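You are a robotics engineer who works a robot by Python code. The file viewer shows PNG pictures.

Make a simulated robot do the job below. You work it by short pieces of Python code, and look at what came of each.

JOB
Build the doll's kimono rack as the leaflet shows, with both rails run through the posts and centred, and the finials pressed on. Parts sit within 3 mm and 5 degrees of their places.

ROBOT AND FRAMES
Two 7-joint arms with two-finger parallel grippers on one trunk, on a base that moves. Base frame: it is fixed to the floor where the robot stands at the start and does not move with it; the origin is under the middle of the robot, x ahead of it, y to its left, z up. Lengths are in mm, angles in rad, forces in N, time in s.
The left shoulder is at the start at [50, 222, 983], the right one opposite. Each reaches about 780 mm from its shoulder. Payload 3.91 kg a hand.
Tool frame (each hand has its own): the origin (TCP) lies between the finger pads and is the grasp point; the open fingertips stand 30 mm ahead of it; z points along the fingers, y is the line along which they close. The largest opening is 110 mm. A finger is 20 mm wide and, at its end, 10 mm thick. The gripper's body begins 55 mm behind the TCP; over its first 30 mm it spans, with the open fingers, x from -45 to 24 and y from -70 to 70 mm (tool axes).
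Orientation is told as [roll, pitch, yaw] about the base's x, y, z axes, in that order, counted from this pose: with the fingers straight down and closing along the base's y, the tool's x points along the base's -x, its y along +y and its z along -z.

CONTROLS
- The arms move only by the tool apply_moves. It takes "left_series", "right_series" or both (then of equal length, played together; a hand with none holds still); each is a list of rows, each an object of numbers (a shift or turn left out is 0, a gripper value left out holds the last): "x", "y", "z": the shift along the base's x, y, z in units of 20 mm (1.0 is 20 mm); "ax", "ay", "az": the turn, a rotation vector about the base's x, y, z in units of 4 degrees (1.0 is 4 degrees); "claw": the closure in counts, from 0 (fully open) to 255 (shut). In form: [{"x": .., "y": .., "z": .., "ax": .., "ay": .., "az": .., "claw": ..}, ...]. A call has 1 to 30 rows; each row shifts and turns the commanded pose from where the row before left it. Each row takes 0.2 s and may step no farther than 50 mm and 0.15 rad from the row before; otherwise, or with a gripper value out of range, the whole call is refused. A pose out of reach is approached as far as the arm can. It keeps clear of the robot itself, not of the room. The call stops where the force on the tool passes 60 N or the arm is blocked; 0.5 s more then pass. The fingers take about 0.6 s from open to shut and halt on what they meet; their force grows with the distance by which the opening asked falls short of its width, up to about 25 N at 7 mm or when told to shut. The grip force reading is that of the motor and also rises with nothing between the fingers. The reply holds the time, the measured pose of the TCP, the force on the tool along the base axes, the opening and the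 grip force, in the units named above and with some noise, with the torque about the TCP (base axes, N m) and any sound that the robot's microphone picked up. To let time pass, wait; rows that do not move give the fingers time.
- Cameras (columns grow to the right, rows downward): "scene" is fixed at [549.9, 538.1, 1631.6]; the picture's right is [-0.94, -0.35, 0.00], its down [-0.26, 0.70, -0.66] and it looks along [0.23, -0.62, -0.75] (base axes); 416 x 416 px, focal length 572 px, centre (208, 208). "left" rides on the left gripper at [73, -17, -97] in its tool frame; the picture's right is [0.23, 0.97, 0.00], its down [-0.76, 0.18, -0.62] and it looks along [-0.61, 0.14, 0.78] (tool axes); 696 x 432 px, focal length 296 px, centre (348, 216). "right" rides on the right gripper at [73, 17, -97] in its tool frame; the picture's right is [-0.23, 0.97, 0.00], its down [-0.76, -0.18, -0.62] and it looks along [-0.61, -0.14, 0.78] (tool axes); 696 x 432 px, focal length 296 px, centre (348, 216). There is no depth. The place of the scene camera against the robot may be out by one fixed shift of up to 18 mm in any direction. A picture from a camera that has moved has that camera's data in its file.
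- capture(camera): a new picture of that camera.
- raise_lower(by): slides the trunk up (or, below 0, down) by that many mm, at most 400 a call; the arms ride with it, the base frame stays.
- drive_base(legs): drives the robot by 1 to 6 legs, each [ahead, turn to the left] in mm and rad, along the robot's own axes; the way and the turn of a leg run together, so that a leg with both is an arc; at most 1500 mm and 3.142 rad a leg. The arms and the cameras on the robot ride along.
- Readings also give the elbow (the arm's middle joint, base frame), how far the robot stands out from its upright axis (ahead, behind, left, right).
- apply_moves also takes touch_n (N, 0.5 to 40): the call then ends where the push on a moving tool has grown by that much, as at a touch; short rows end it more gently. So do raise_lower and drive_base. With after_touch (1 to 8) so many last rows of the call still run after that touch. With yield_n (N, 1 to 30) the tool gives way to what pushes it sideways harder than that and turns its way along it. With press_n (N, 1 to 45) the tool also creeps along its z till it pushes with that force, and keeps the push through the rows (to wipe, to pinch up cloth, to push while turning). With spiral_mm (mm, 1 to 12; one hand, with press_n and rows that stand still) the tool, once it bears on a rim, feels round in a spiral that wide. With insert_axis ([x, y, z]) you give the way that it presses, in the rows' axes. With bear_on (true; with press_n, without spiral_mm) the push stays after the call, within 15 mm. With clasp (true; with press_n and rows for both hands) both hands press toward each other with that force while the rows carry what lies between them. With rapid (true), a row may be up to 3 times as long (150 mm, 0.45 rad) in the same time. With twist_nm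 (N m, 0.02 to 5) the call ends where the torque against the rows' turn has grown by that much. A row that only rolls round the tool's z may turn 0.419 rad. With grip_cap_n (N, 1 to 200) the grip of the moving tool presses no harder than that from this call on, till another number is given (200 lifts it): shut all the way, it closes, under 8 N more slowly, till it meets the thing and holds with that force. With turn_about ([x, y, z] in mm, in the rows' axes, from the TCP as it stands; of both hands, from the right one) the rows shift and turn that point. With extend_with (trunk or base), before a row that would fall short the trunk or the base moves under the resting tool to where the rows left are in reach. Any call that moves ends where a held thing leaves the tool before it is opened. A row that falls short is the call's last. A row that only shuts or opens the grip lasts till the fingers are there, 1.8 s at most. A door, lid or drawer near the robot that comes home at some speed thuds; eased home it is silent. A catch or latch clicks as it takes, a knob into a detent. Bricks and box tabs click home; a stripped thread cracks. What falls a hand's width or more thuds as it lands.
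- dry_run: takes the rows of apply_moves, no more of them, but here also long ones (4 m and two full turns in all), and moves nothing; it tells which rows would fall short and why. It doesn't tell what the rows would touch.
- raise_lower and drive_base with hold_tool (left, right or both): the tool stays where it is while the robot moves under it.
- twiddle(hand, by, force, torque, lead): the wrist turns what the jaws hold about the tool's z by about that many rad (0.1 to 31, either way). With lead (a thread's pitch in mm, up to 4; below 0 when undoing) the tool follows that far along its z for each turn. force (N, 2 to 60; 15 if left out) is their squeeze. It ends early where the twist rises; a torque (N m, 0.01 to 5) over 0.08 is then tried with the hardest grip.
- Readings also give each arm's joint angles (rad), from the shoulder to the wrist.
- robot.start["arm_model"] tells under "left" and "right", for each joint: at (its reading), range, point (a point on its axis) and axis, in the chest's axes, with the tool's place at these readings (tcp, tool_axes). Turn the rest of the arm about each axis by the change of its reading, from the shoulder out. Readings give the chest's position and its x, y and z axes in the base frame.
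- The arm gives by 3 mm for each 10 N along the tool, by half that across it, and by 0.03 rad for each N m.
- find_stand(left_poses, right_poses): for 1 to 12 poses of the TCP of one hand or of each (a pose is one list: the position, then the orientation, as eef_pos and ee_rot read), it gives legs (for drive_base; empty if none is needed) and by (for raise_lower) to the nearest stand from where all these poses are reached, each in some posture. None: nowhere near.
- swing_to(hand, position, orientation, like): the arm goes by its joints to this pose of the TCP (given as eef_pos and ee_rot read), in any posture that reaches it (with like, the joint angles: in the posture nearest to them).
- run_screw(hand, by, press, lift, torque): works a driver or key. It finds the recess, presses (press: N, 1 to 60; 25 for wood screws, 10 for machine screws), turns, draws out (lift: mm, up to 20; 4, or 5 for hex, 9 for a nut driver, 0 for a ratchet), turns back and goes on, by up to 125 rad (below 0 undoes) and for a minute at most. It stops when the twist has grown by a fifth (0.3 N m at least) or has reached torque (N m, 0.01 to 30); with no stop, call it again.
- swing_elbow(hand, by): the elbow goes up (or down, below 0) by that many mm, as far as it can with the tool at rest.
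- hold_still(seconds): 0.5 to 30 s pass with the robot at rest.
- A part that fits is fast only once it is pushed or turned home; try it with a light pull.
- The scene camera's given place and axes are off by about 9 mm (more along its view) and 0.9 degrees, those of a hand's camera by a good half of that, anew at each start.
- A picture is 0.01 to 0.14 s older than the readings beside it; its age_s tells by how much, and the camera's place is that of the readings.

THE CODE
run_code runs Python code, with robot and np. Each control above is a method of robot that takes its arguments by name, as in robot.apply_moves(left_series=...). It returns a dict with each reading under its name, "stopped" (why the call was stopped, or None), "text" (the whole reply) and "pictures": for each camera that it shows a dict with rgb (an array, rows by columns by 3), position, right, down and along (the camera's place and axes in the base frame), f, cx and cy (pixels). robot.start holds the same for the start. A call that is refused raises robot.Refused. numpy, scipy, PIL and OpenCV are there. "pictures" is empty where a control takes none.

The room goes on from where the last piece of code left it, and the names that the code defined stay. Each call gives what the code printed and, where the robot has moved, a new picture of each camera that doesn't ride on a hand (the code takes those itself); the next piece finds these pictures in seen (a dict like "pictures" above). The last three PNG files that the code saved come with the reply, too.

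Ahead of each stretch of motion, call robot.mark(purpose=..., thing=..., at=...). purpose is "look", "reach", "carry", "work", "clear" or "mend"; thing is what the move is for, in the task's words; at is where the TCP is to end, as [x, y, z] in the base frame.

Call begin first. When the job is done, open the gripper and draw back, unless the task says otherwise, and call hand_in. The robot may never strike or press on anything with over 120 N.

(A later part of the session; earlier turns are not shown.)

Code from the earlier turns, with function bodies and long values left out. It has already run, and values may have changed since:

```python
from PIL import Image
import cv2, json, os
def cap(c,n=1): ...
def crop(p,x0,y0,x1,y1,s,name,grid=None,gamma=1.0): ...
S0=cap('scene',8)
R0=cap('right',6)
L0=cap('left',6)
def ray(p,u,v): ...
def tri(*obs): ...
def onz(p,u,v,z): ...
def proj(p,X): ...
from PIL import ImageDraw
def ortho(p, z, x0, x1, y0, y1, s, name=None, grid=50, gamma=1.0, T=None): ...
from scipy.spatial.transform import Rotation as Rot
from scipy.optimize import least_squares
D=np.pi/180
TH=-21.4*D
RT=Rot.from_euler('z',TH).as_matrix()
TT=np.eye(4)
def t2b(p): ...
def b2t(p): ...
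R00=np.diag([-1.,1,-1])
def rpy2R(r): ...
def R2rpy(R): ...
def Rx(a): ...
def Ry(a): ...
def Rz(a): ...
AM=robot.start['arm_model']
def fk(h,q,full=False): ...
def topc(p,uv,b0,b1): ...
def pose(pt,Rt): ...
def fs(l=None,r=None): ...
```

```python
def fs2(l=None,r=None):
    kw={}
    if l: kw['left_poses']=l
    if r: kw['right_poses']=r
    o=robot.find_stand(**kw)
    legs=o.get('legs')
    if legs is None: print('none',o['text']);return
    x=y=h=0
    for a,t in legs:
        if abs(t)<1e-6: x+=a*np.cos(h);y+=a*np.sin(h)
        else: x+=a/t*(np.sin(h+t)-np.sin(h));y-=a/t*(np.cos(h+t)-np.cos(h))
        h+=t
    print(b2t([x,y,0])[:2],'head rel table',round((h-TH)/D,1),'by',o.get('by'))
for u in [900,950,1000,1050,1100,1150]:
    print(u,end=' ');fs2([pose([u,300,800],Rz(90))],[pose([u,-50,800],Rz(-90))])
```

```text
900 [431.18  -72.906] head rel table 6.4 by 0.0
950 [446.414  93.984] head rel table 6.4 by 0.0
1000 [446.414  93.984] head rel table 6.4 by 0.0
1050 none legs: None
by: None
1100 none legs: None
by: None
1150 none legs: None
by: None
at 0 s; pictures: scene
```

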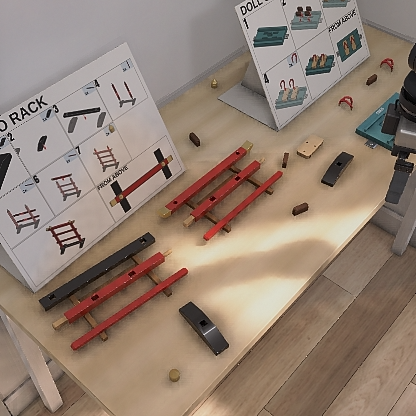

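```python
def jac(h,q):
    P,R,pts,axs=fk(h,q,True)
    J=np.zeros((6,7))
    for i in range(7): J[:3,i]=np.cross(axs[i],P-pts[i])/200;J[3:,i]=axs[i]
    return P,R,J,pts
def ik(h,P,R,q0,it=60,center=0.05):
    rg=np.array(AM[h]['range']);mid=rg.mean(1);hw=(rg[:,1]-rg[:,0])/2;q=np.array(q0,float)
    for k in range(it):
        p,r,J,_=jac(h,q)
        e=np.r_[(P-p)/200,Rot.from_matrix(R@r.T).as_rotvec()]
        Ji=J.T@np.linalg.inv(J@J.T+1e-3*np.eye(6))
        dq=Ji@e
        if k<it-12: dq+=(np.eye(7)-Ji@J)@(-center*4*((q-mid)/hw)**5)
        dq*=min(1,0.3/max(1e-9,np.abs(dq).max()))
        q=np.clip(q+dq,rg[:,0]+.02,rg[:,1]-.02)
    p,r,J,pts=jac(h,q)
    return q,np.linalg.norm(P-p),np.linalg.norm(Rot.from_matrix(R@r.T).as_rotvec()),pts[3]
def simpath(h,stand,poses,q0=None,n=6,show=True):
    # stand: u,v,z chest, heading(deg rel. table); poses in table frame (name,p,R)
    Rc=Rz(stand[3]);c=np.array(stand[:3],float)
    q=np.array(AM[h]['at']) if q0 is None else np.array(q0)
    p0,r0=fk(h,q);rg=np.array(AM[h]['range'])
    for nm,p,R in poses:
        p1=Rc.T@(np.array(p,float)-c);r1=Rc.T@R@R00
        rv=Rot.from_matrix(r1@r0.T).as_rotvec();we=0
        for s in np.linspace(0,1,n+1)[1:]:
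            q,e,er,el=ik(h,p0+s*(p1-p0),Rot.from_rotvec(s*rv).as_matrix()@r0,q,it=25 if s<1 else 50);we=max(we,e+200*er)
        if show: print(f'{h[0]} {nm:12s} err {e:5.1f} {er:5.3f} way {we:5.1f} q',q.round(2),'marg %.2f'%np.minimum(q-rg[:,0],rg[:,1]-q).min(),'elbow',(Rc@el+c).round(0))
        p0,r0=p1,r1
    return q
for st in [(375,130,983,0)]:
    simpath('left',st,[('footA',(665,320,750),Rz(-9)),('bar',(895,356,765),Rz(85)),('barplace',(685,216,765),Rz(90)),('post1',(839,380,765),Rz(85)),('postins',(685,316,830),Rx(-60)@Rz(90)),('postins90',(685,316,830),Rx(-90)@Rz(90)),('rail',(790,470,760),Rz(85)),('railins',(685,520,830),Rz(90)),('fin',(637,420,750),Rz(90)),('fin',(685,316,1010),Rz(90))])
    simpath('right',st,[('footB',(710,-185,750),Rz(-80)),('footB',(685,112,750),Rz(0)),('int',(850,38,800),Rz(-90)),('post2',(850,38,765),Rz(-90)),('top',(904,37,765),Rz(-90)),('topplace',(685,214,1000),Rz(-90)),('fin2',(1118,-220,750),Rz(-30)@Ry(-55))])
```

```text
l footA        err   0.0 0.000 way   0.0 q [ 1.52  1.03 -1.71  2.41 -1.72  1.47 -1.91] marg 0.10 elbow [594. 598. 972.]
l bar          err   0.0 0.000 way   0.0 q [ 1.59  0.7  -1.7   1.42 -1.54  1.46 -0.94] marg 0.54 elbow [666. 529. 985.]
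l barplace     err   0.0 0.000 way   0.0 q [ 1.66  0.59 -1.77  2.23 -1.6   1.4   0.06] marg 0.29 elbow [ 683.  501. 1003.]
l post1        err   0.0 0.000 way   0.0 q [ 1.58  0.9  -1.68  1.7  -1.58  1.47 -0.85] marg 0.54 elbow [626. 573. 983.]
l postins      err   0.0 0.000 way   0.0 q [ 0.99  1.53 -1.2   2.22 -0.7   0.89 -1.33] marg 0.29 elbow [455. 649. 972.]
l postins90    err   0.0 0.000 way   0.0 q [ 0.51  1.45 -1.    2.05 -0.07  1.   -2.03] marg 0.46 elbow [459. 646. 943.]
l rail         err   0.0 0.000 way   0.0 q [ 1.37  1.21 -1.44  1.85 -1.65  1.54 -1.03] marg 0.47 elbow [546. 624. 961.]
l railins      err   0.0 0.000 way   0.0 q [ 1.26  1.63 -1.13  2.16 -1.49  1.67 -1.03] marg 0.34 elbow [429. 650. 991.]
l fin          err   0.0 0.000 way   0.0 q [ 0.95  1.5  -1.14  2.49 -1.75  1.49 -0.59] marg 0.03 elbow [462. 648. 967.]
l fin          err   0.0 0.000 way   0.0 q [ 2.34  0.89 -1.65  2.04 -0.9   1.8  -0.36] marg 0.21 elbow [ 573.  570. 1123.]
r footB        err   0.0 0.000 way   0.0 q [ 1.38  1.38 -1.52  2.19 -1.68  1.48 -0.93] marg 0.32 elbow [ 500. -381.  969.]
r footB        err   0.0 0.000 way   0.0 q [ 1.65  0.33 -1.79  2.07 -1.6   1.36 -1.4 ] marg 0.44 elbow [ 713. -169. 1001.]
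r int          err   0.0 0.000 way   0.0 q [ 1.72  0.46 -1.75  1.56 -1.44  1.46 -0.49] marg 0.55 elbow [ 698. -206. 1020.]
r post2        err   0.0 0.000 way   0.0 q [ 1.63  0.46 -1.74  1.56 -1.52  1.43 -0.48] marg 0.58 elbow [ 701. -206.  996.]
r top          err   0.0 0.000 way   0.0 q [ 1.61  0.35 -1.73  1.26 -1.5   1.44 -0.67] marg 0.56 elbow [ 711. -175.  990.]
r topplace     err   0.0 0.000 way   0.0 q [ 2.27  0.   -1.6   1.52 -0.87  1.58 -0.06] marg 0.40 elbow [ 653.  -72. 1175.]
r fin2         err   0.0 0.000 way   0.0 q [ 1.45  0.34 -1.93  0.56 -2.27  0.7  -1.83] marg 0.52 elbow [ 708. -175.  941.]
at 0 s; pictures: none, as the robot has not moved
```

```python
robot.mark(purpose='reach',thing='the feet of the kimono rack',at=[float(x) for x in t2b([375+486,130-200,1006])])
r=robot.drive_base(legs=[[313,0],[85.6,-0.3735]])
print(r['text'])
L1=cap('left',4);R1=cap('right',4)
for p in (L1,R1): print({k:v for k,v in p.items() if k!='rgb'})
crop(L1,0,0,696,432,2,'a.png');crop(R1,0,0,696,432,2,'b.png')
```

```text
t: 3.4
left_eef_pos: [799.2, -13.6, 1020.5]
left_ee_rot: [-0.001, -0.001, -0.371]
left_force: [0.3, -0.5, -0.2]
left_wrist_torque: [-0.02, -0.01, -0.03]
left_gripper_width: 109.9
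left_finger_force: 0.1
left_joint angles: [1.953, 0.649, -1.271, 1.759, -1.134, 2.011, -1.885]
left_elbow: [794.7, 242.7, 1078.9]
right_eef_pos: [774.3, -379.0, 1005.5]
right_ee_rot: [0.0, -0.001, -0.374]
right_force: [0.5, 0.2, 0.2]
right_wrist_torque: [-0.03, -0.03, 0.0]
right_gripper_width: 109.8
right_finger_force: 0.1
right_joint angles: [1.901, 0.597, -1.365, 1.328, -1.381, 2.011, -2.339]
right_elbow: [530.7, -468.4, 1069.7]
trunk travel left (down, up): [-225.0, 257.0]
robot x, y, heading: [392.2, -17.5, -0.372]
stands out: [534.0, 293.0, 455.0, 442.0]
chest position: [394.6, -14.0, 983.1]
chest axes: [[0.9316, -0.3636, -0.0001], [0.3636, 0.9316, 0.0001], [0.0001, -0.0001, 1.0]]
{'position': array([ 723.5,   -3.9, 1118.6]), 'right': array([ 0.142,  0.99 , -0.   ]), 'down': array([ 0.774, -0.111,  0.623]), 'along': array([ 0.617, -0.088, -0.782]), 'f': 295.5, 'cx': 348.0, 'cy': 216.0, 'age_s': 0.048}
{'position': array([ 712.9, -336.2, 1102.3]), 'right': array([0.567, 0.824, 0.002]), 'down': array([ 0.644, -0.444,  0.623]), 'along': array([ 0.514, -0.352, -0.782]), 'f': 295.5, 'cx': 348.0, 'cy': 216.0, 'age_s': 0.049}
at 3 s; pictures: scene, a.png, b.png
```

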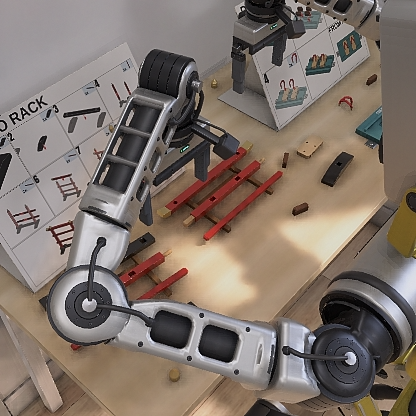

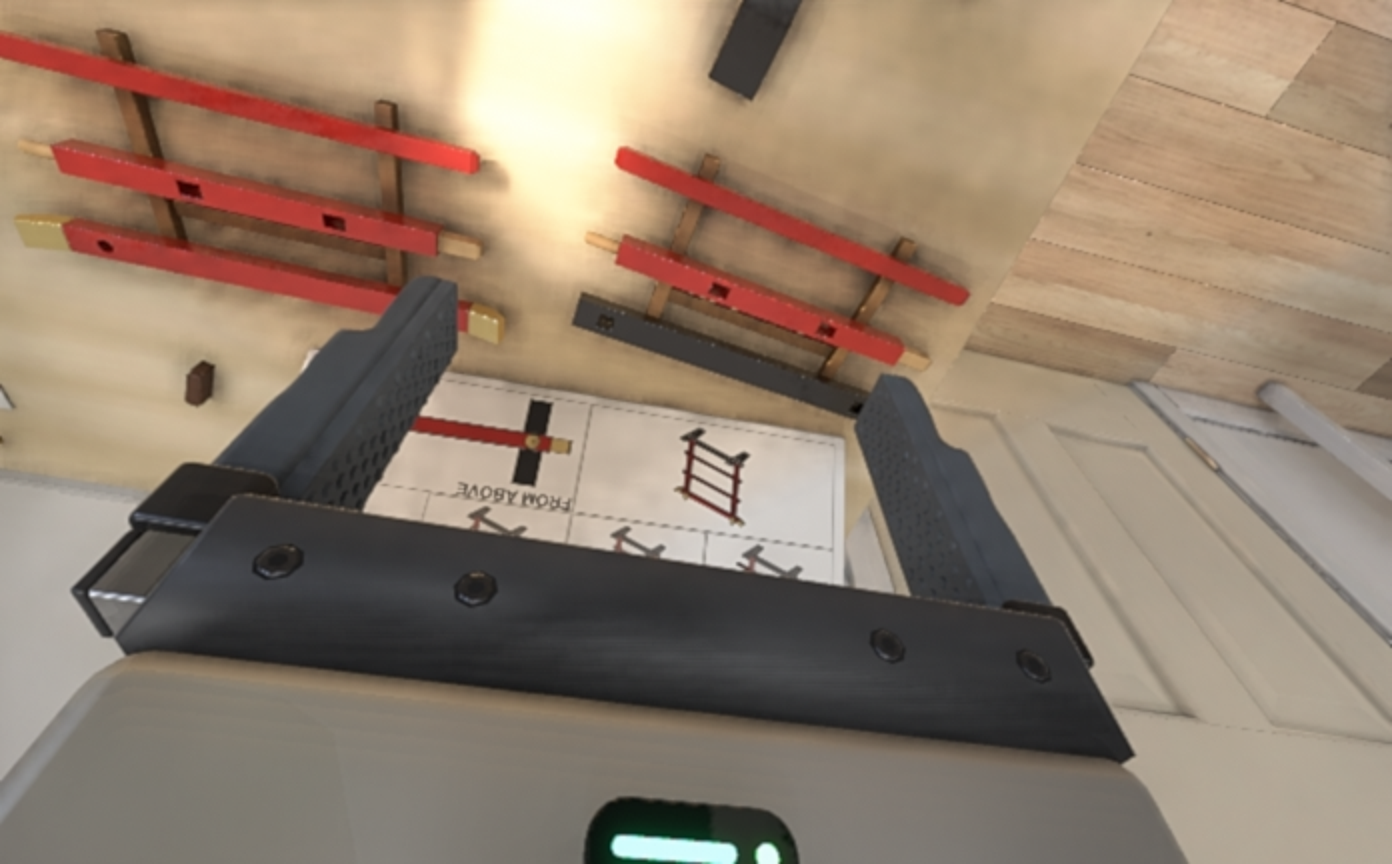

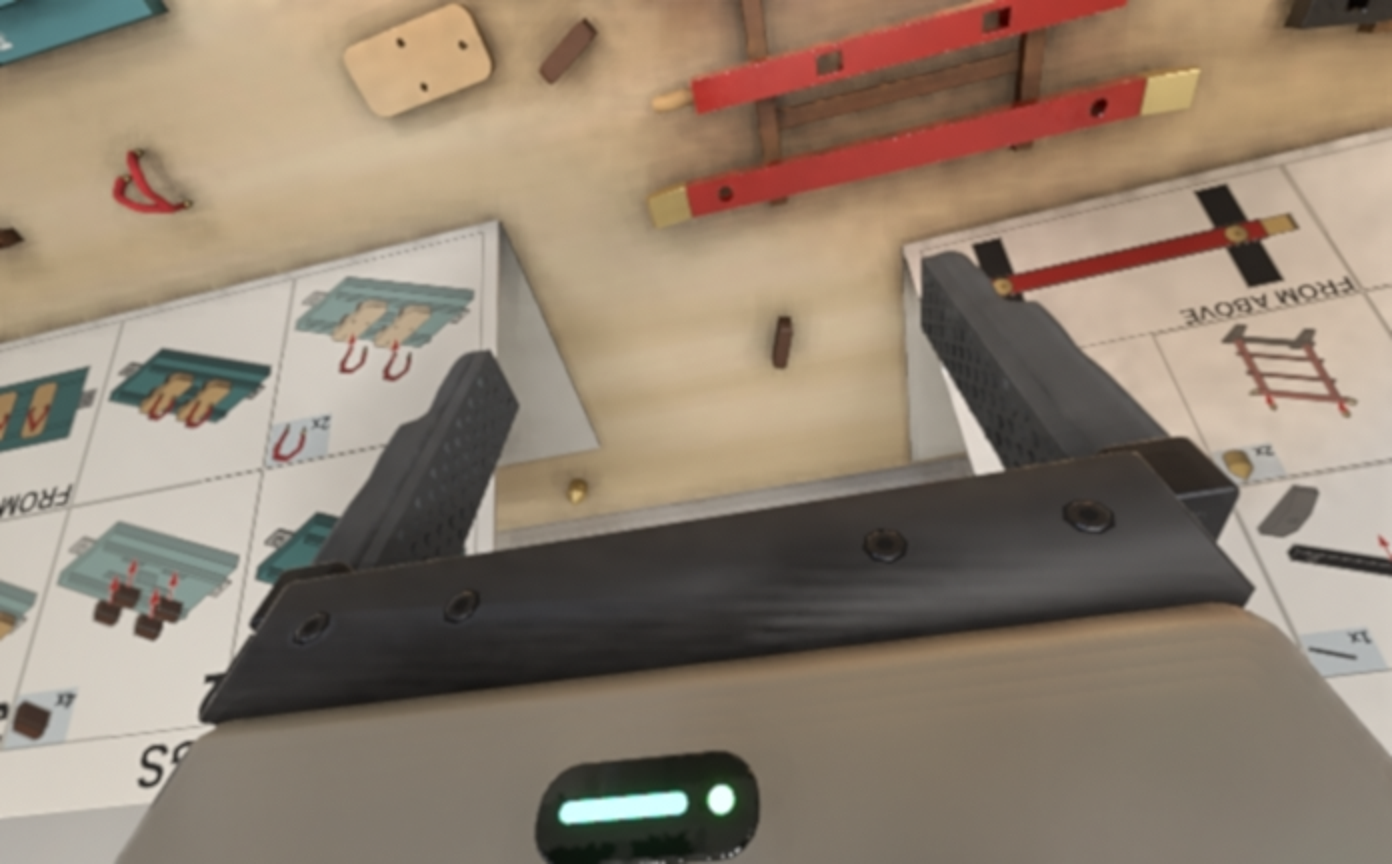

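```python
import time
out={h:[] for h in ('left','right')}
t0=time.time()
for h in ('left','right'):
  for i in range(10):
    o=robot.capture(camera=h);p=o['pictures'][h]
    if i==0: print(list(o.keys()),o['t'] if 't' in o else None)
    R=rpy2R(o[h+'_ee_rot']);P=np.array(o[h+'_eef_pos'])
    C=np.stack([p['right'],p['down'],p['along']],1)
    out[h].append(np.r_[P,o[h+'_ee_rot'],p['position'],R.T@(p['position']-P),Rot.from_matrix(R.T@C).as_rotvec()])
  a=np.array(out[h]);print(h);print(a.mean(0));print(a.std(0).round(4).tolist())
print(time.time()-t0,o['t'])
crop(L1,0,0,270,190,5,'a.png',grid=20);crop(L1,270,0,510,230,5,'b.png',grid=20);crop(R1,310,0,696,130,3.6,'c.png',grid=20)
```

```text
['stopped', 'text', 'taken', 'pictures'] None
Traceback (most recent call last):
  File "code9", line 9, in <module>
    R=rpy2R(o[h+'_ee_rot']);P=np.array(o[h+'_eef_pos'])
            ~^^^^^^^^^^^^^
KeyError: 'left_ee_rot'
at 3 s; pictures: none, as the robot has not moved
```

```python
print(o['text'],o['taken'])
t0=time.time()
for h in ('left','right'):
  a=[]
  for i in range(10):
    o=robot.capture(camera=h);p=o['pictures'][h]
    a.append(np.r_[p['position'],p['right'],p['down'],p['along']])
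  a=np.array(a);print(h);print(a.mean(0).round(4).tolist());print(a.std(0).round(4).tolist())
print(time.time()-t0)
crop(L1,0,0,270,190,5,'a.png',grid=20);crop(L1,270,0,510,230,5,'b.png',grid=20);crop(R1,310,0,696,130,3.6,'c.png',grid=20)
```

```text
taken 
left
[723.5, -3.9, 1118.6, 0.1416, 0.99, -0.0003, 0.7745, -0.1105, 0.6228, 0.6165, -0.0884, -0.7823]
[0.0, 0.0, 0.0, 0.0, 0.0, 0.0, 0.0, 0.0, 0.0, 0.0, 0.0, 0.0]
right
[712.9, -336.2, 1102.3, 0.5666, 0.824, 0.0015, 0.6441, -0.444, 0.6228, 0.5139, -0.3519, -0.7823]
[0.0, 0.0, 0.0, 0.0, 0.0, 0.0, 0.0, 0.0, 0.0, 0.0, 0.0, 0.0]
5.833466053009033
at 3 s; pictures: a.png, b.png, c.png
```

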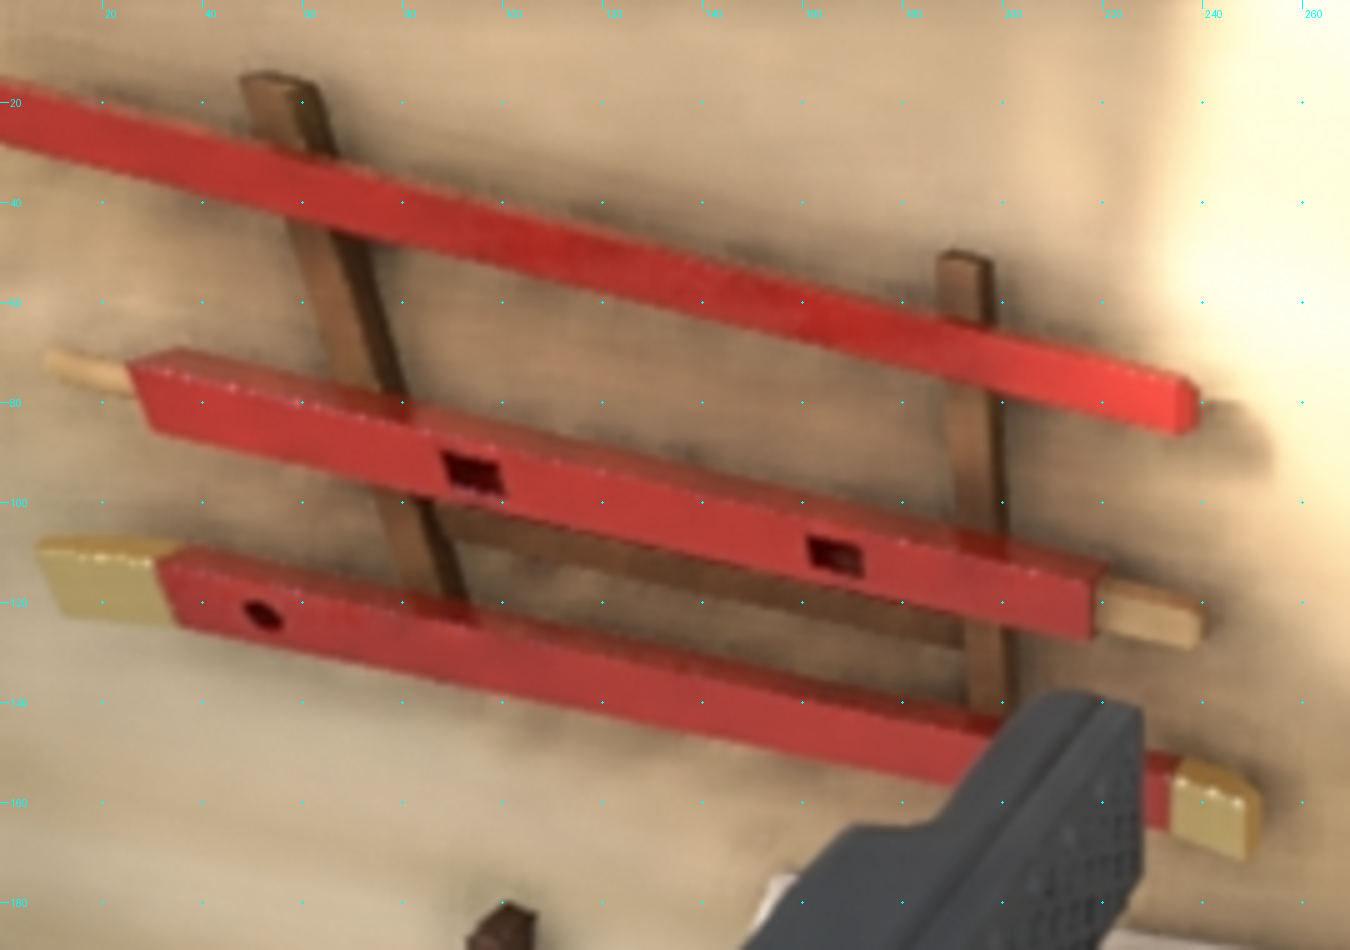

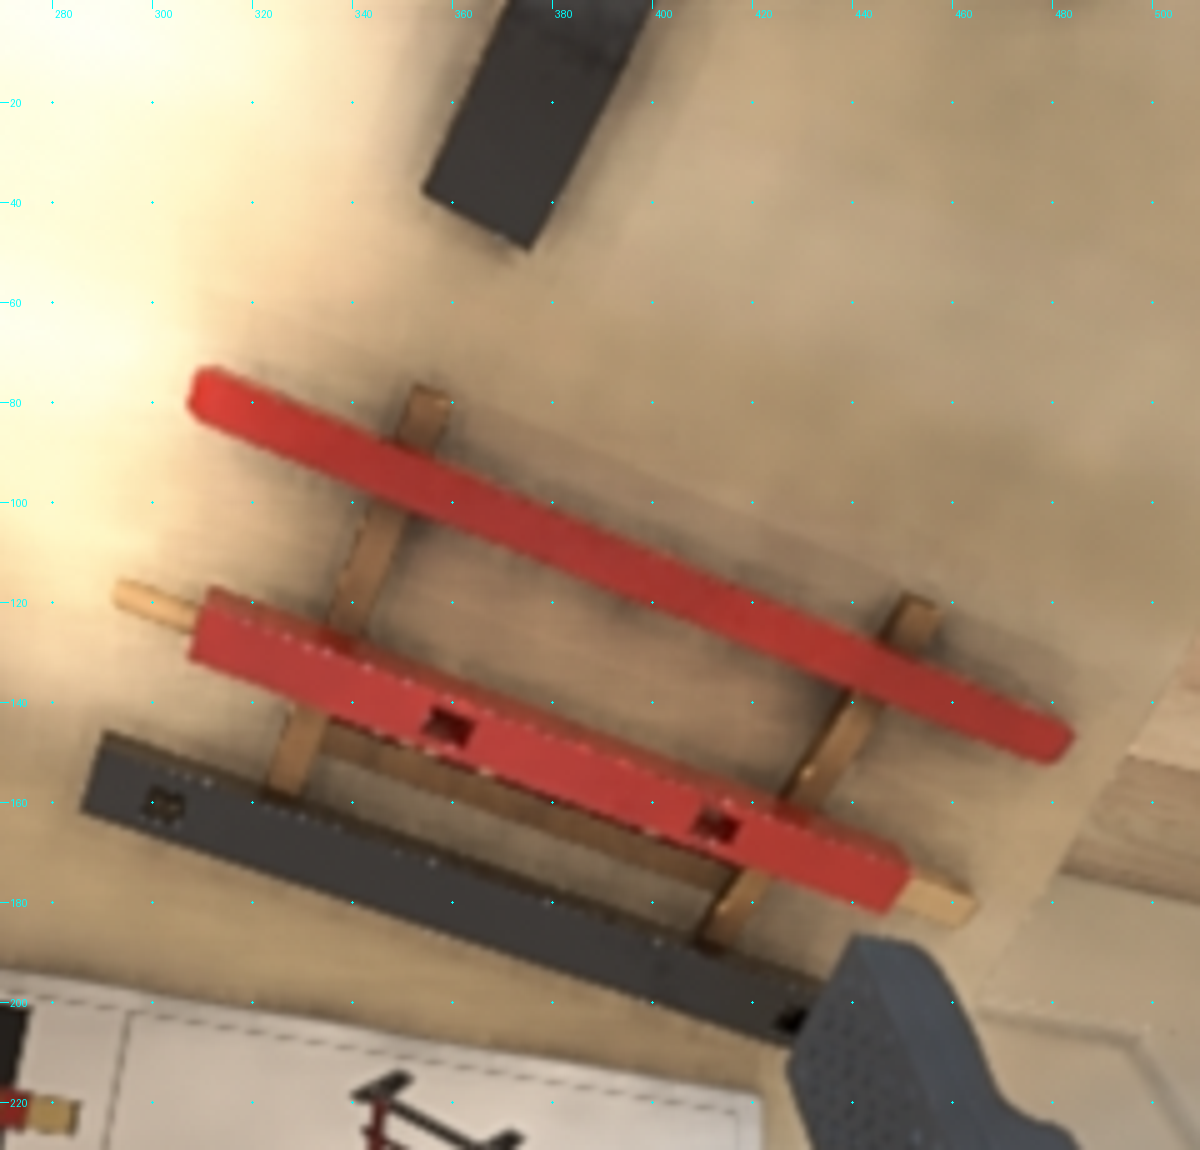

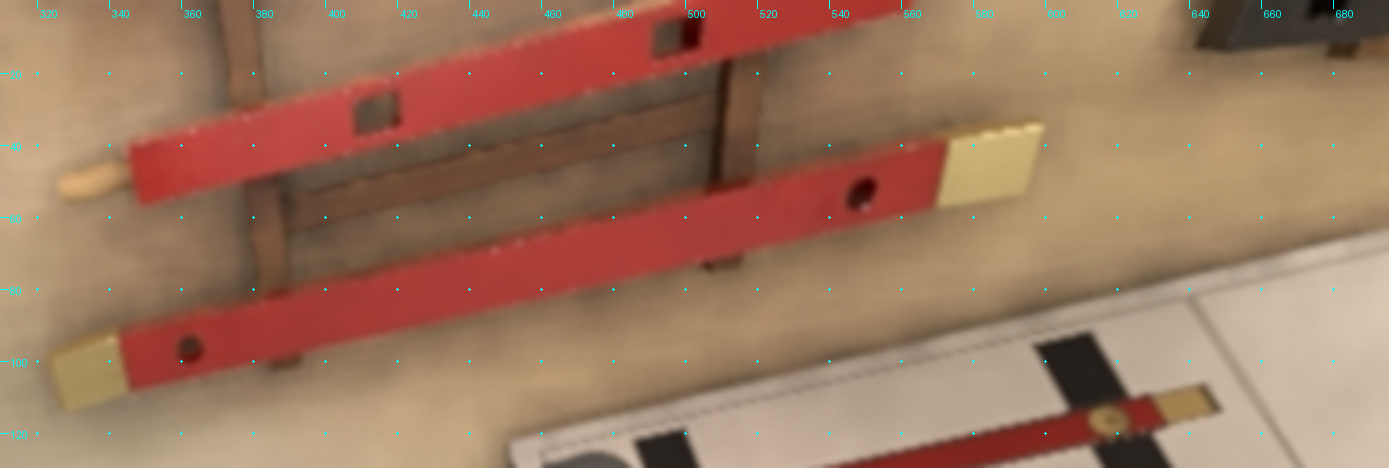

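```python
import pickle
H=('left','right')
LAST=r; LOG=[robot.start,r]
def rd(r,h): return b2t(r[h+'_eef_pos']),RT.T@rpy2R(r[h+'_ee_rot'])
def ori(R): # table-frame turn from the fingers-down pose
    return R@R00
cur={h:rd(r,h) for h in H}; claw={h:0. for h in H}
def w2c(w): return float(np.clip(255*(1-w/110.),0,255))
def path(h,wps,v=32,w=0.13,blend=30,acc=0.4):
    """wps: list of (p,R[,width]); returns dense list of (p,R,claw) rows"""
    p0,R0=cur[h];c0=claw[h];K=[(np.array(p0,float),R0,c0)]
    for wp in wps:
        p=K[-1][0] if wp[0] is None else np.array(wp[0],float)
        R=K[-1][1] if wp[1] is None else wp[1]
        c=w2c(wp[2]) if len(wp)>2 and wp[2] is not None else K[-1][2]
        K.append((p,R,c))
    Ts=[0]
    for a,b in zip(K[:-1],K[1:]):
        Ts.append(Ts[-1]+max(np.linalg.norm(b[0]-a[0])/v,np.linalg.norm(Rot.from_matrix(b[1]@a[1].T).as_rotvec())/w,1e-3))
    Ts=np.array(Ts)
    def at(t):
        t=min(max(t,0),Ts[-1]);i=min(np.searchsorted(Ts,t,'right')-1,len(K)-2);s=(t-Ts[i])/(Ts[i+1]-Ts[i]);a,b=K[i],K[i+1]
        return a[0]+s*(b[0]-a[0]),Rot.from_rotvec(s*Rot.from_matrix(b[1]@a[1].T).as_rotvec()).as_matrix()@a[1],a[2]+s*(b[2]-a[2])
    bw=blend/v
    def sm(t):
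        b=min(bw,t,Ts[-1]-t)
        if b<1e-6 or len(K)<3: return at(t)
        xs=[at(t+b*k) for k in np.linspace(-1,1,7)]
        return np.mean([x[0] for x in xs],0),Rot.from_matrix(np.array([x[1] for x in xs])).mean().as_matrix(),at(t)[2]
    return sm,Ts[-1]
def prof(n,ramp=2.0):
    s=np.array([min(1,(i+0.8)/(ramp+0.8),(n-i-0.3)/(ramp+0.8)) for i in range(n)]);return np.cumsum(s)/s.sum(),s.sum()/s.max()
def rows_of(h,seq,start=None):
    p0,R0=cur[h] if start is None else start;out=[]
    for p,R,c in seq:
        d=RT@(p-p0)/20;a=RT@Rot.from_matrix(R@R0.T).as_rotvec()/(4*D)
        out.append(dict(x=float(d[0]),y=float(d[1]),z=float(d[2]),ax=float(a[0]),ay=float(a[1]),az=float(a[2]),claw=float(round(c,1))));p0,R0=p,R
    return out
def plan(left=None,right=None,n=None,**kw):
    fs={h:path(h,w,**kw) for h,w in (('left',left),('right',right)) if w}
    T=max(f[1] for f in fs.values())
    if n is None:
        n=1
        while prof(n)[1]<T: n+=1
    s=prof(n)[0]
    return {h:[f[0](x*f[1]) for x in s] for h,f in fs.items()}
def show(r,hs=H):
    print('t',r['t'],'stopped:',r['stopped'])
    for h in hs:
        p,R=rd(r,h);e=Rot.from_matrix(R@cur[h][1].T).as_rotvec()/D
        print(f' {h[0]} p',p.round(1),'dp',(p-cur[h][0]).round(1),'dR',e.round(2),'F',b2t(r[h+'_force']).round(1),'M',b2t(r[h+'_wrist_torque']).round(2),'w',r[h+'_gripper_width'],'f',r[h+'_finger_force'],'q',np.round(r[h+'_joint angles'],2),'el',b2t(r[h+'_elbow']).round(0))
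    known=('t:','left_','right_','trunk travel','robot x','stands out','chest')
    ex=[l for l in r['text'].split('\n') if l and not l.startswith(known)]
    print(' chest z',r['chest position'][2],ex)
def run(seqs,quiet=False,**kw):
    global LAST
    n=len(next(iter(seqs.values())));k=0
    nch=int(np.ceil(n/30));m=int(np.ceil(n/nch))
    while k<n:
        a={h+'_series':rows_of(h,s[k:k+m]) for h,s in seqs.items()}
        r=robot.apply_moves(**a,**kw);LAST=r;LOG.append(r)
        for h,s in seqs.items():
            e=s[k:k+m][-1];cur[h]=(e[0],e[1]);claw[h]=e[2]
        k+=m
        if r['stopped']: break
    if not quiet: show(r,tuple(seqs))
    if r['stopped']:
        for h in seqs: cur[h]=rd(r,h)
    return r
def dry(seqs):
    n=len(next(iter(seqs.values())));st=int(np.ceil(n/30))
    idx=list(range(n-1,-1,-st))[::-1]
    o=robot.dry_run(**{h+'_series':rows_of(h,[s[i] for i in idx]) for h,s in seqs.items()});print(n,'rows; dry:',o['text'])
def mark(purpose,thing,p): robot.mark(purpose=purpose,thing=thing,at=[float(x) for x in t2b(p)])
PICS={}
def totab(p):
    q=dict(p)
    for k in ('position','right','down','along'): q[k]=b2t(p[k])
    return q
def snap(name,h,n=3):
    p=totab(cap(h,n));p['h']=h;p['name']=name
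    if h!='scene': p['tcp']=rd(LAST,h);p['cmd']=cur[h];p['w']=LAST[h+'_gripper_width'];p['q']=LAST[h+'_joint angles'];p['chest']=LAST['chest position']
    PICS[name]=p;return p
for nm,p,h,rr in (('S0',S0,'scene',None),('L0',L0,'left',robot.start),('R0',R0,'right',robot.start),('L1',L1,'left',r),('R1',R1,'right',r)):
    q=totab(p);q['h']=h;q['name']=nm
    if rr: q['tcp']=rd(rr,h);q['cmd']=q['tcp'];q['w']=rr[h+'_gripper_width'];q['q']=rr[h+'_joint angles']
    PICS[nm]=q
print(cur)
sq=plan(left=[([690,315,880],ori(Rz(-5)),90)],right=[([730,-195,880],ori(Rz(-50)),90)])
dry(sq)
```

```text
{'left': (array([ 749.062,  278.947, 1020.5  ]), array([[-1.   , -0.002,  0.001],
       [-0.003,  1.   , -0.001],
       [-0.001, -0.001, -1.   ]])), 'right': (array([ 859.205,  -70.346, 1005.5  ]), array([[-1.   ,  0.   ,  0.001],
       [ 0.   ,  1.   , -0.   ],
       [-0.001,  0.   , -1.   ]]))}
10 rows; dry: every row is in reach
at 3 s; pictures: scene
```

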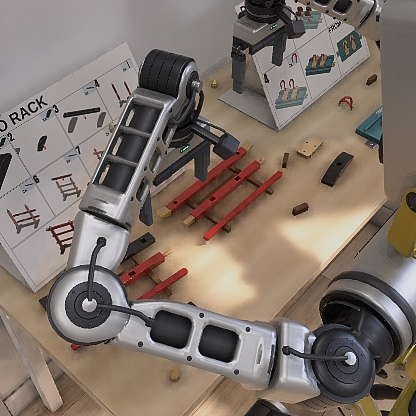

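```python
mark('reach','the two feet',[690,315,880])
r=run(sq)
L2=snap('L2','left');R2=snap('R2','right')
for p in (L2,R2):
    P_,R_=p['tcp'];print(R_.T@(p['position']-P_))
crop(L2,0,0,696,432,2,'a.png');crop(R2,0,0,696,432,2,'b.png')
```

```text
t 6.1 stopped: None
 l p [689.6 315.3 881.5] dp [-0.4  0.3  1.5] dR [-0.12 -0.1  -0.13] F [1.1 0.2 0. ] M [0.   0.   0.01] w 89.9 f 0.0 q [ 1.84  0.97 -1.52  2.28 -1.28  1.68 -1.91] el [ 600.  590. 1036.]
 r p [ 732.  -195.6  881.2] dp [ 2.  -0.6  1.2] dR [0.01 0.16 0.12] F [-0.  -0.5 -1.1] M [ 0.01  0.03 -0.01] w 90.5 f 0.2 q [ 1.92  1.32 -1.66  2.06 -1.37  1.75 -1.51] el [ 511. -373. 1014.]
 chest z 983.9 ["left joints allow a turn about the tool's z of: [1.047, -5.236]", "right joints allow a turn about the tool's z of: [4.538, -1.396]"]
[ 73.203 -17.276 -97.812]
[ 75.088  16.533 -96.883]
at 6 s; pictures: scene, a.png, b.png
```

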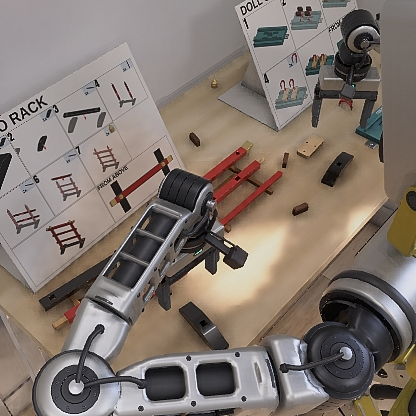

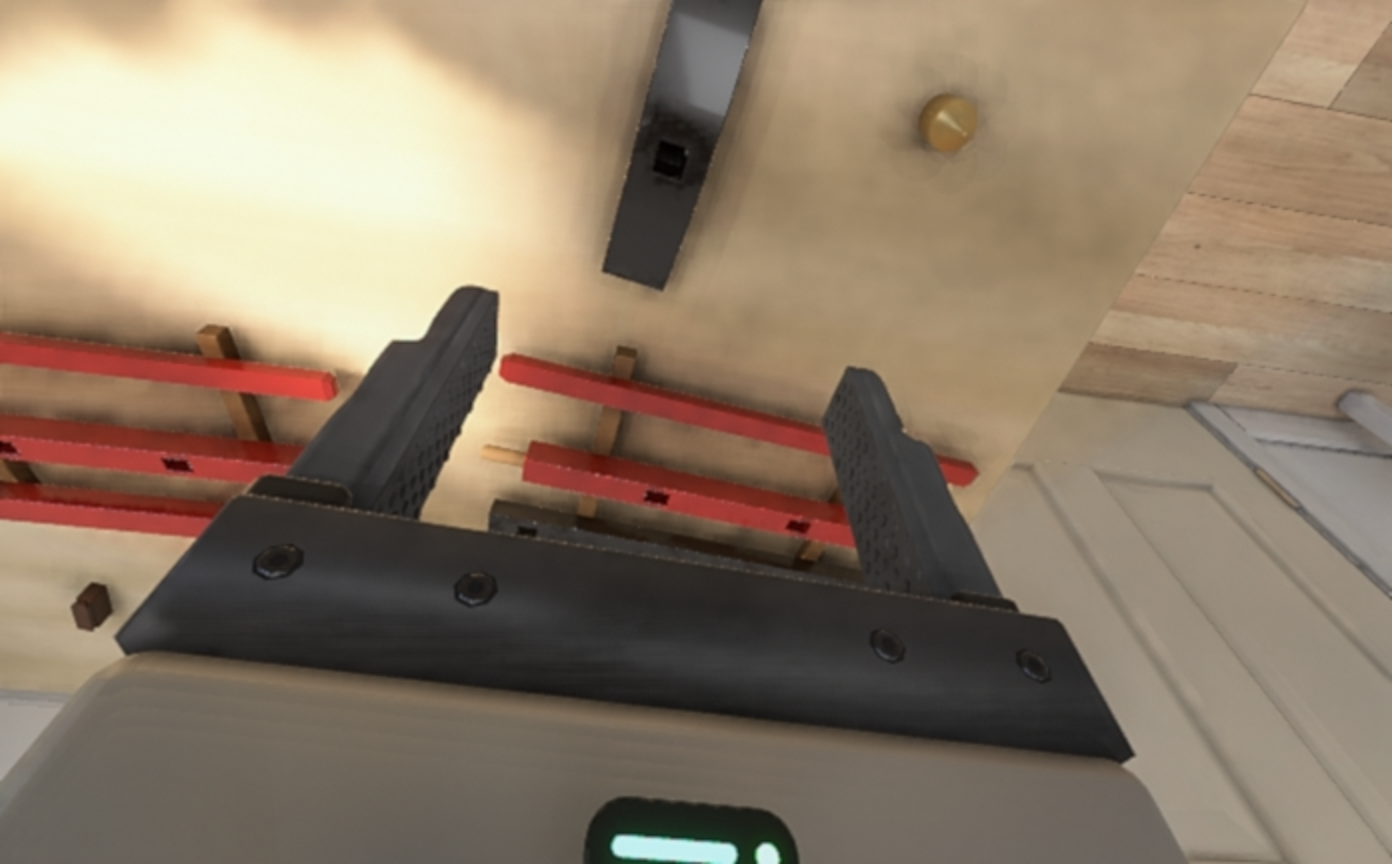

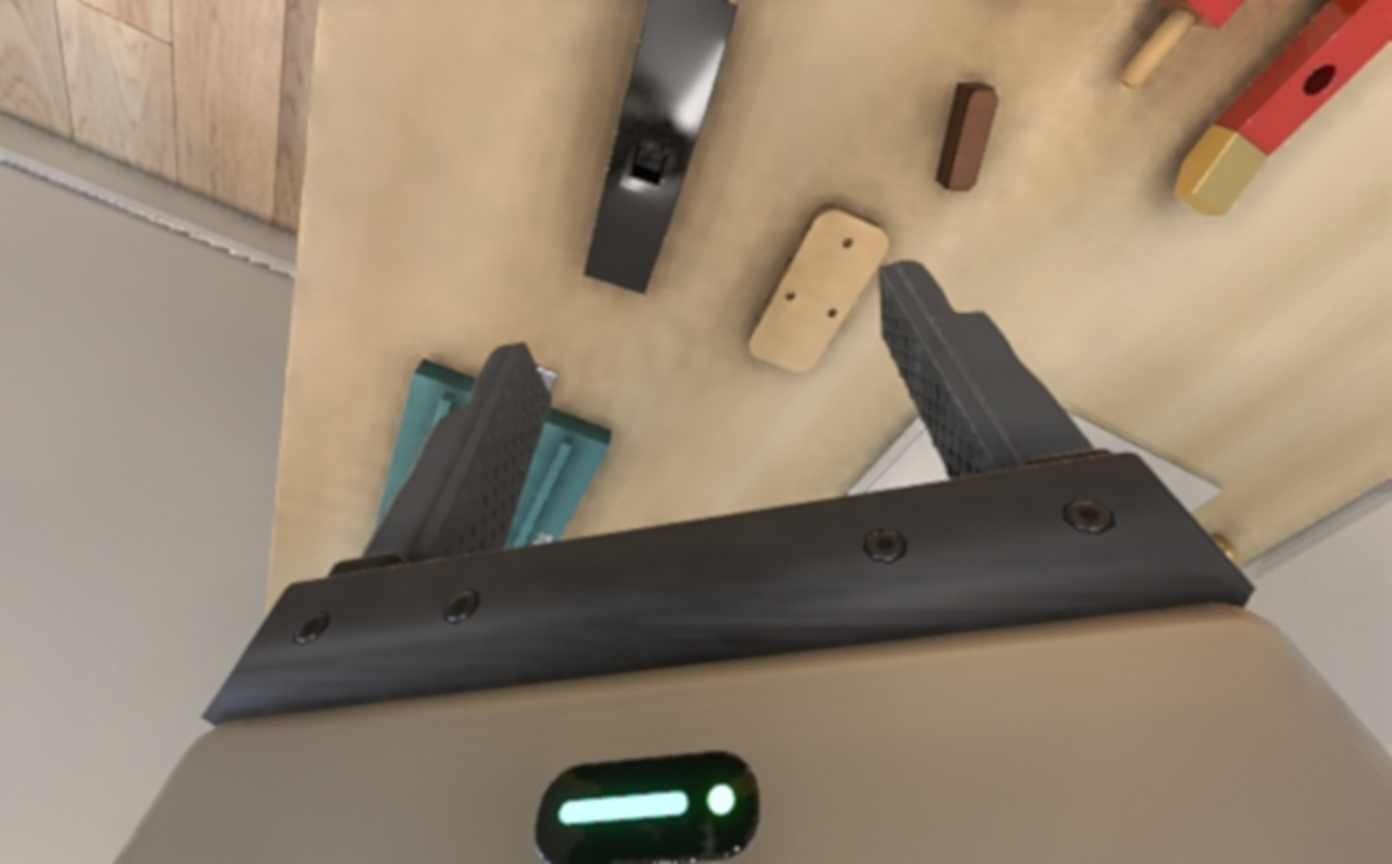

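```python
OBS={
'L1':dict(P2b=(94,94.2),P2a=(166.5,110.8),Tb=(52.3,122.5),P1b=(359.3,145),P1a=(412.7,164.6),Bb=(302.3,160.3)),
'R1':dict(P2b=(414.2,30.7),P2a=(497.5,9),Tb=(362.3,96.5),Ta=(549,53.3),gn=(200,21),gs=(231,22.3),gf=(211.7,43)),
'L2':dict(FA=(335,79.5),f1=(483,67),P1b=(327.8,248.3),P1a=(398.7,262.7),Bb=(263.5,265),P2a=(88.3,232)),
'R2':dict(FB=(324,81.3),Tb=(659.7,39.5),gs=(423.5,121),gn=(394.7,147.7),gf=(415.7,156.3)),
'S0':dict(P1a=(94.3,297),P1b=(131.3,273.2),Ba=(51.3,296.3),Bb=(142.3,240),FA=(203,322.6),P2a=(212,198),P2b=(237,177.8),Ta=(174.7,201.8),Tb=(237,152.3),FB=(338.7,163.3),gf=(306.5,141.8),gn=(314.5,145.7),gs=(303.5,150.8)),
'R0':dict(FB=(207,185),f1=(623,198.5)),
'L0':dict(FA=(243,262),P2a=(35,252.5))}
OBS['S0'].pop('Ba')
CAL={k:np.zeros(6) for k in ('left','right','scene')}
DEL={}
def camof(p,cal=None,dl=None):
    cal=CAL[p['h']] if cal is None else cal
    dl=DEL.get(p['name'],np.zeros(6)) if dl is None else dl
    C=np.stack([p['right'],p['down'],p['along']],1);u_,_,v_=np.linalg.svd(C);C=u_@v_
    pos=p['position']+C@cal[:3]+dl[:3];C=Rot.from_rotvec(dl[3:]*D).as_matrix()@C@Rot.from_rotvec(cal[3:]*D).as_matrix()
    q=dict(p);q.update(position=pos,right=C[:,0],down=C[:,1],along=C[:,2]);return q
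def ba():
    names=sorted({k for o in OBS.values() for k in o});pn=list(OBS)
    X0=[tri(*[(camof(PICS[n]),*OBS[n][k]) for n in pn if k in OBS[n]])[0] for k in names]
    cams=list(CAL)
    def un(x): return {c:x[6*i:6*i+6] for i,c in enumerate(cams)},{n:x[18+6*i:24+6*i] for i,n in enumerate(pn)},dict(zip(names,x[18+6*len(pn):].reshape(-1,3)))
    def res(x,pr=False):
        cal,dl,X=un(x);o=[]
        for n in pn:
            c=camof(PICS[n],cal[PICS[n]['h']],dl[n])
            e=np.array([proj(c,X[k])-uv for k,uv in OBS[n].items()]);o+=list(e.ravel()/0.5)
            if pr: print(n,dict(zip(OBS[n],e.round(1).tolist())),dl[n].round(2))
            o+=list(dl[n]/[.7,.7,.7,.07,.07,.07])
        for c in cams: o+=list(cal[c]/([9,9,12,.6,.6,.6] if c=='scene' else [3,3,4,.35,.35,.35]))
        return np.array(o)
    x0=np.r_[np.concatenate([CAL[c] for c in cams]),np.zeros(6*len(pn)),np.ravel(X0)]
    s=least_squares(res,x0,loss='soft_l1');res(s.x,True);cal,dl,X=un(s.x);CAL.update(cal);DEL.update(dl)
    sd=np.sqrt(np.diag(np.linalg.inv(s.jac.T@s.jac)));scal,_,sX=un(sd)
    for c in cams: print(c,cal[c].round(2),scal[c].round(2))
    for k in names: print(k,X[k].round(1),sX[k].round(1))
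    return X
X=ba()
```

```text
L1 {'P2b': [0.1, -0.0], 'P2a': [-0.2, -0.2], 'Tb': [-0.0, 0.0], 'P1b': [0.0, 0.0], 'P1a': [0.1, 0.2], 'Bb': [0.1, 0.1]} [-0.1   0.14  0.22  0.01 -0.   -0.01]
R1 {'P2b': [-0.1, -0.1], 'P2a': [-0.0, 0.2], 'Tb': [-0.0, -0.1], 'Ta': [-0.0, -0.0], 'gn': [-0.1, 0.0], 'gs': [0.1, -0.1], 'gf': [-0.2, 0.1]} [ 0.22 -0.83  0.06 -0.05 -0.01 -0.01]
L2 {'FA': [0.2, -0.1], 'f1': [-0.0, 0.0], 'P1b': [0.1, -0.1], 'P1a': [-0.1, -0.1], 'Bb': [-0.3, 0.0], 'P2a': [-0.0, -0.1]} [-0.81 -0.17 -0.34 -0.01  0.03 -0.03]
R2 {'FB': [-0.0, -0.0], 'Tb': [0.0, 0.0], 'gs': [0.0, 0.1], 'gn': [0.0, -0.0], 'gf': [0.0, -0.2]} [ 0.26  0.28  0.01  0.01 -0.01  0.  ]
S0 {'P1a': [0.1, 0.0], 'P1b': [-0.0, -0.3], 'Bb': [-0.1, 0.4], 'FA': [-0.1, -0.1], 'P2a': [0.2, 0.0], 'P2b': [-0.0, -0.3], 'Ta': [-0.0, -0.0], 'Tb': [-0.1, 0.2], 'FB': [-0.1, -0.1], 'gf': [0.0, -0.0], 'gn': [-0.0, 0.0], 'gs': [0.2, 0.1]} [ 0.03 -0.05  0.   -0.    0.   -0.  ]
R0 {'FB': [0.0, -0.1], 'f1': [0.1, -0.1]} [-0.2   0.06 -0.05  0.01  0.01  0.01]
L0 {'FA': [-1.1, -0.1], 'P2a': [49.8, 16.7]} [ 0.39  0.32  0.07  0.02 -0.03  0.08]
left [ 2.68 -6.09 -4.28 -0.18  0.63 -0.14] [2.77 3.39 3.61 0.31 0.35 0.22]
right [-0.98  0.62 -0.14  0.   -0.23 -0.16] [1.96 2.39 2.86 0.29 0.25 0.23]
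scene [ 1.97 -9.64 19.7   0.26  0.55  0.06] [6.69 8.86 6.26 0.42 0.32 0.3 ]
Bb [871.8 250.  751.3] [2.9 2.3 4.4]
FA [663.6 307.1 752. ] [2.4 2.2 4.4]
FB [ 705.1 -187.9  750. ] [1.5 1.4 4. ]
P1a [839.4 398.9 757.7] [3.2 2.5 4.7]
P1b [828.5 319.5 757.4] [2.8 2.3 4.5]
P2a [840.6  79.4 756.2] [1.9 1.8 3.6]
P2b [840.2  -0.2 756.1] [1.8 1.7 3.7]
Ta [893.2 136.2 753. ] [2.2 2.1 3.8]
Tb [892.  -63.4 752.4] [1.9 1.8 3.7]
f1 [640.7 409.4 750.3] [2.6 3.8 5.8]
gf [ 805.  -211.8  737. ] [1.6 1.9 4.1]
gn [ 784.  -213.6  736.2] [1.6 1.9 4.1]
gs [ 792.4 -182.4  736.5] [1.6 1.7 4. ]
at 6 s; pictures: none, as the robot has not moved
```

```python
OBS['L0']['P2b']=OBS['L0'].pop('P2a')
X=ba()
def C(n): return camof(PICS[n])
ortho(C('L2'),752,590,740,250,440,6,'a.png',grid=10,gamma=0.7)
ortho(C('R2'),750,650,830,-270,-100,6,'b.png',grid=10,gamma=0.7)
ortho(C('L1'),756,720,960,-140,540,2.1,'c.png',grid=20,gamma=0.8);
```

```text
L1 {'P2b': [0.2, -0.0], 'P2a': [-0.1, -0.2], 'Tb': [-0.0, 0.1], 'P1b': [-0.0, -0.0], 'P1a': [0.1, 0.2], 'Bb': [0.1, 0.1]} [ 0.11  0.36  0.07  0.03 -0.01  0.  ]
R1 {'P2b': [-0.1, -0.1], 'P2a': [0.1, 0.1], 'Tb': [-0.1, -0.1], 'Ta': [-0.0, -0.0], 'gn': [-0.1, 0.0], 'gs': [0.1, -0.0], 'gf': [-0.2, 0.1]} [-0.03 -0.69  0.19 -0.04  0.   -0.01]
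L2 {'FA': [-0.1, -0.1], 'f1': [0.0, -0.0], 'P1b': [0.1, -0.1], 'P1a': [-0.0, -0.1], 'Bb': [-0.2, 0.0], 'P2a': [0.1, 0.1]} [-0.41 -0.25 -0.28 -0.01  0.02  0.01]
R2 {'FB': [-0.0, 0.1], 'Tb': [0.0, 0.0], 'gs': [0.1, 0.1], 'gn': [0.0, -0.0], 'gf': [0.1, -0.2]} [ 0.15  0.26  0.01  0.01 -0.01  0.01]
S0 {'P1a': [0.1, 0.0], 'P1b': [-0.0, -0.3], 'Bb': [-0.0, 0.3], 'FA': [-0.2, -0.0], 'P2a': [0.2, 0.0], 'P2b': [-0.0, -0.2], 'Ta': [-0.0, -0.0], 'Tb': [-0.1, 0.2], 'FB': [-0.0, -0.2], 'gf': [-0.0, 0.0], 'gn': [-0.0, 0.0], 'gs': [0.2, 0.1]} [ 0.03 -0.04 -0.   -0.   -0.   -0.01]
R0 {'FB': [0.2, -0.1], 'f1': [-0.1, 0.1]} [ 0.07  0.18 -0.17  0.01  0.   -0.  ]
L0 {'FA': [0.1, 0.1], 'P2b': [-0.1, 0.0]} [ 0.02  0.03  0.16 -0.   -0.02 -0.  ]
left [ 2.85 -6.46 -3.4  -0.15  0.39 -0.07] [2.44 3.14 3.32 0.26 0.23 0.2 ]
right [-1.74  0.85 -0.25  0.07 -0.25 -0.07] [1.96 2.4  2.82 0.29 0.25 0.21]
scene [ 0.8  -8.75 20.63  0.31  0.64  0.15] [6.53 8.66 6.08 0.42 0.31 0.28]
Bb [872.  248.9 750.9] [2.7 2.2 4.2]
FA [664.5 306.2 750.3] [2.2 2.1 4.1]
FB [ 704.3 -188.   750.6] [1.5 1.4 3.9]
P1a [840.3 397.8 756.7] [2.9 2.4 4.4]
P1b [829.1 318.5 756.6] [2.6 2.2 4.2]
P2a [840.   79.1 756.8] [1.8 1.7 3.5]
P2b [839.5  -0.6 756.5] [1.7 1.6 3.6]
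Ta [892.6 135.8 753.6] [2.1 2.  3.7]
Tb [891.1 -63.9 753. ] [1.8 1.6 3.6]
f1 [641.3 408.  751.2] [2.5 3.6 5.7]
gf [ 804.  -211.9  737.5] [1.6 1.8 4.1]
gn [ 783.  -213.7  736.8] [1.5 1.8 4.1]
gs [ 791.4 -182.5  737.1] [1.5 1.6 4. ]
at 6 s; pictures: a.png, b.png, c.png
```

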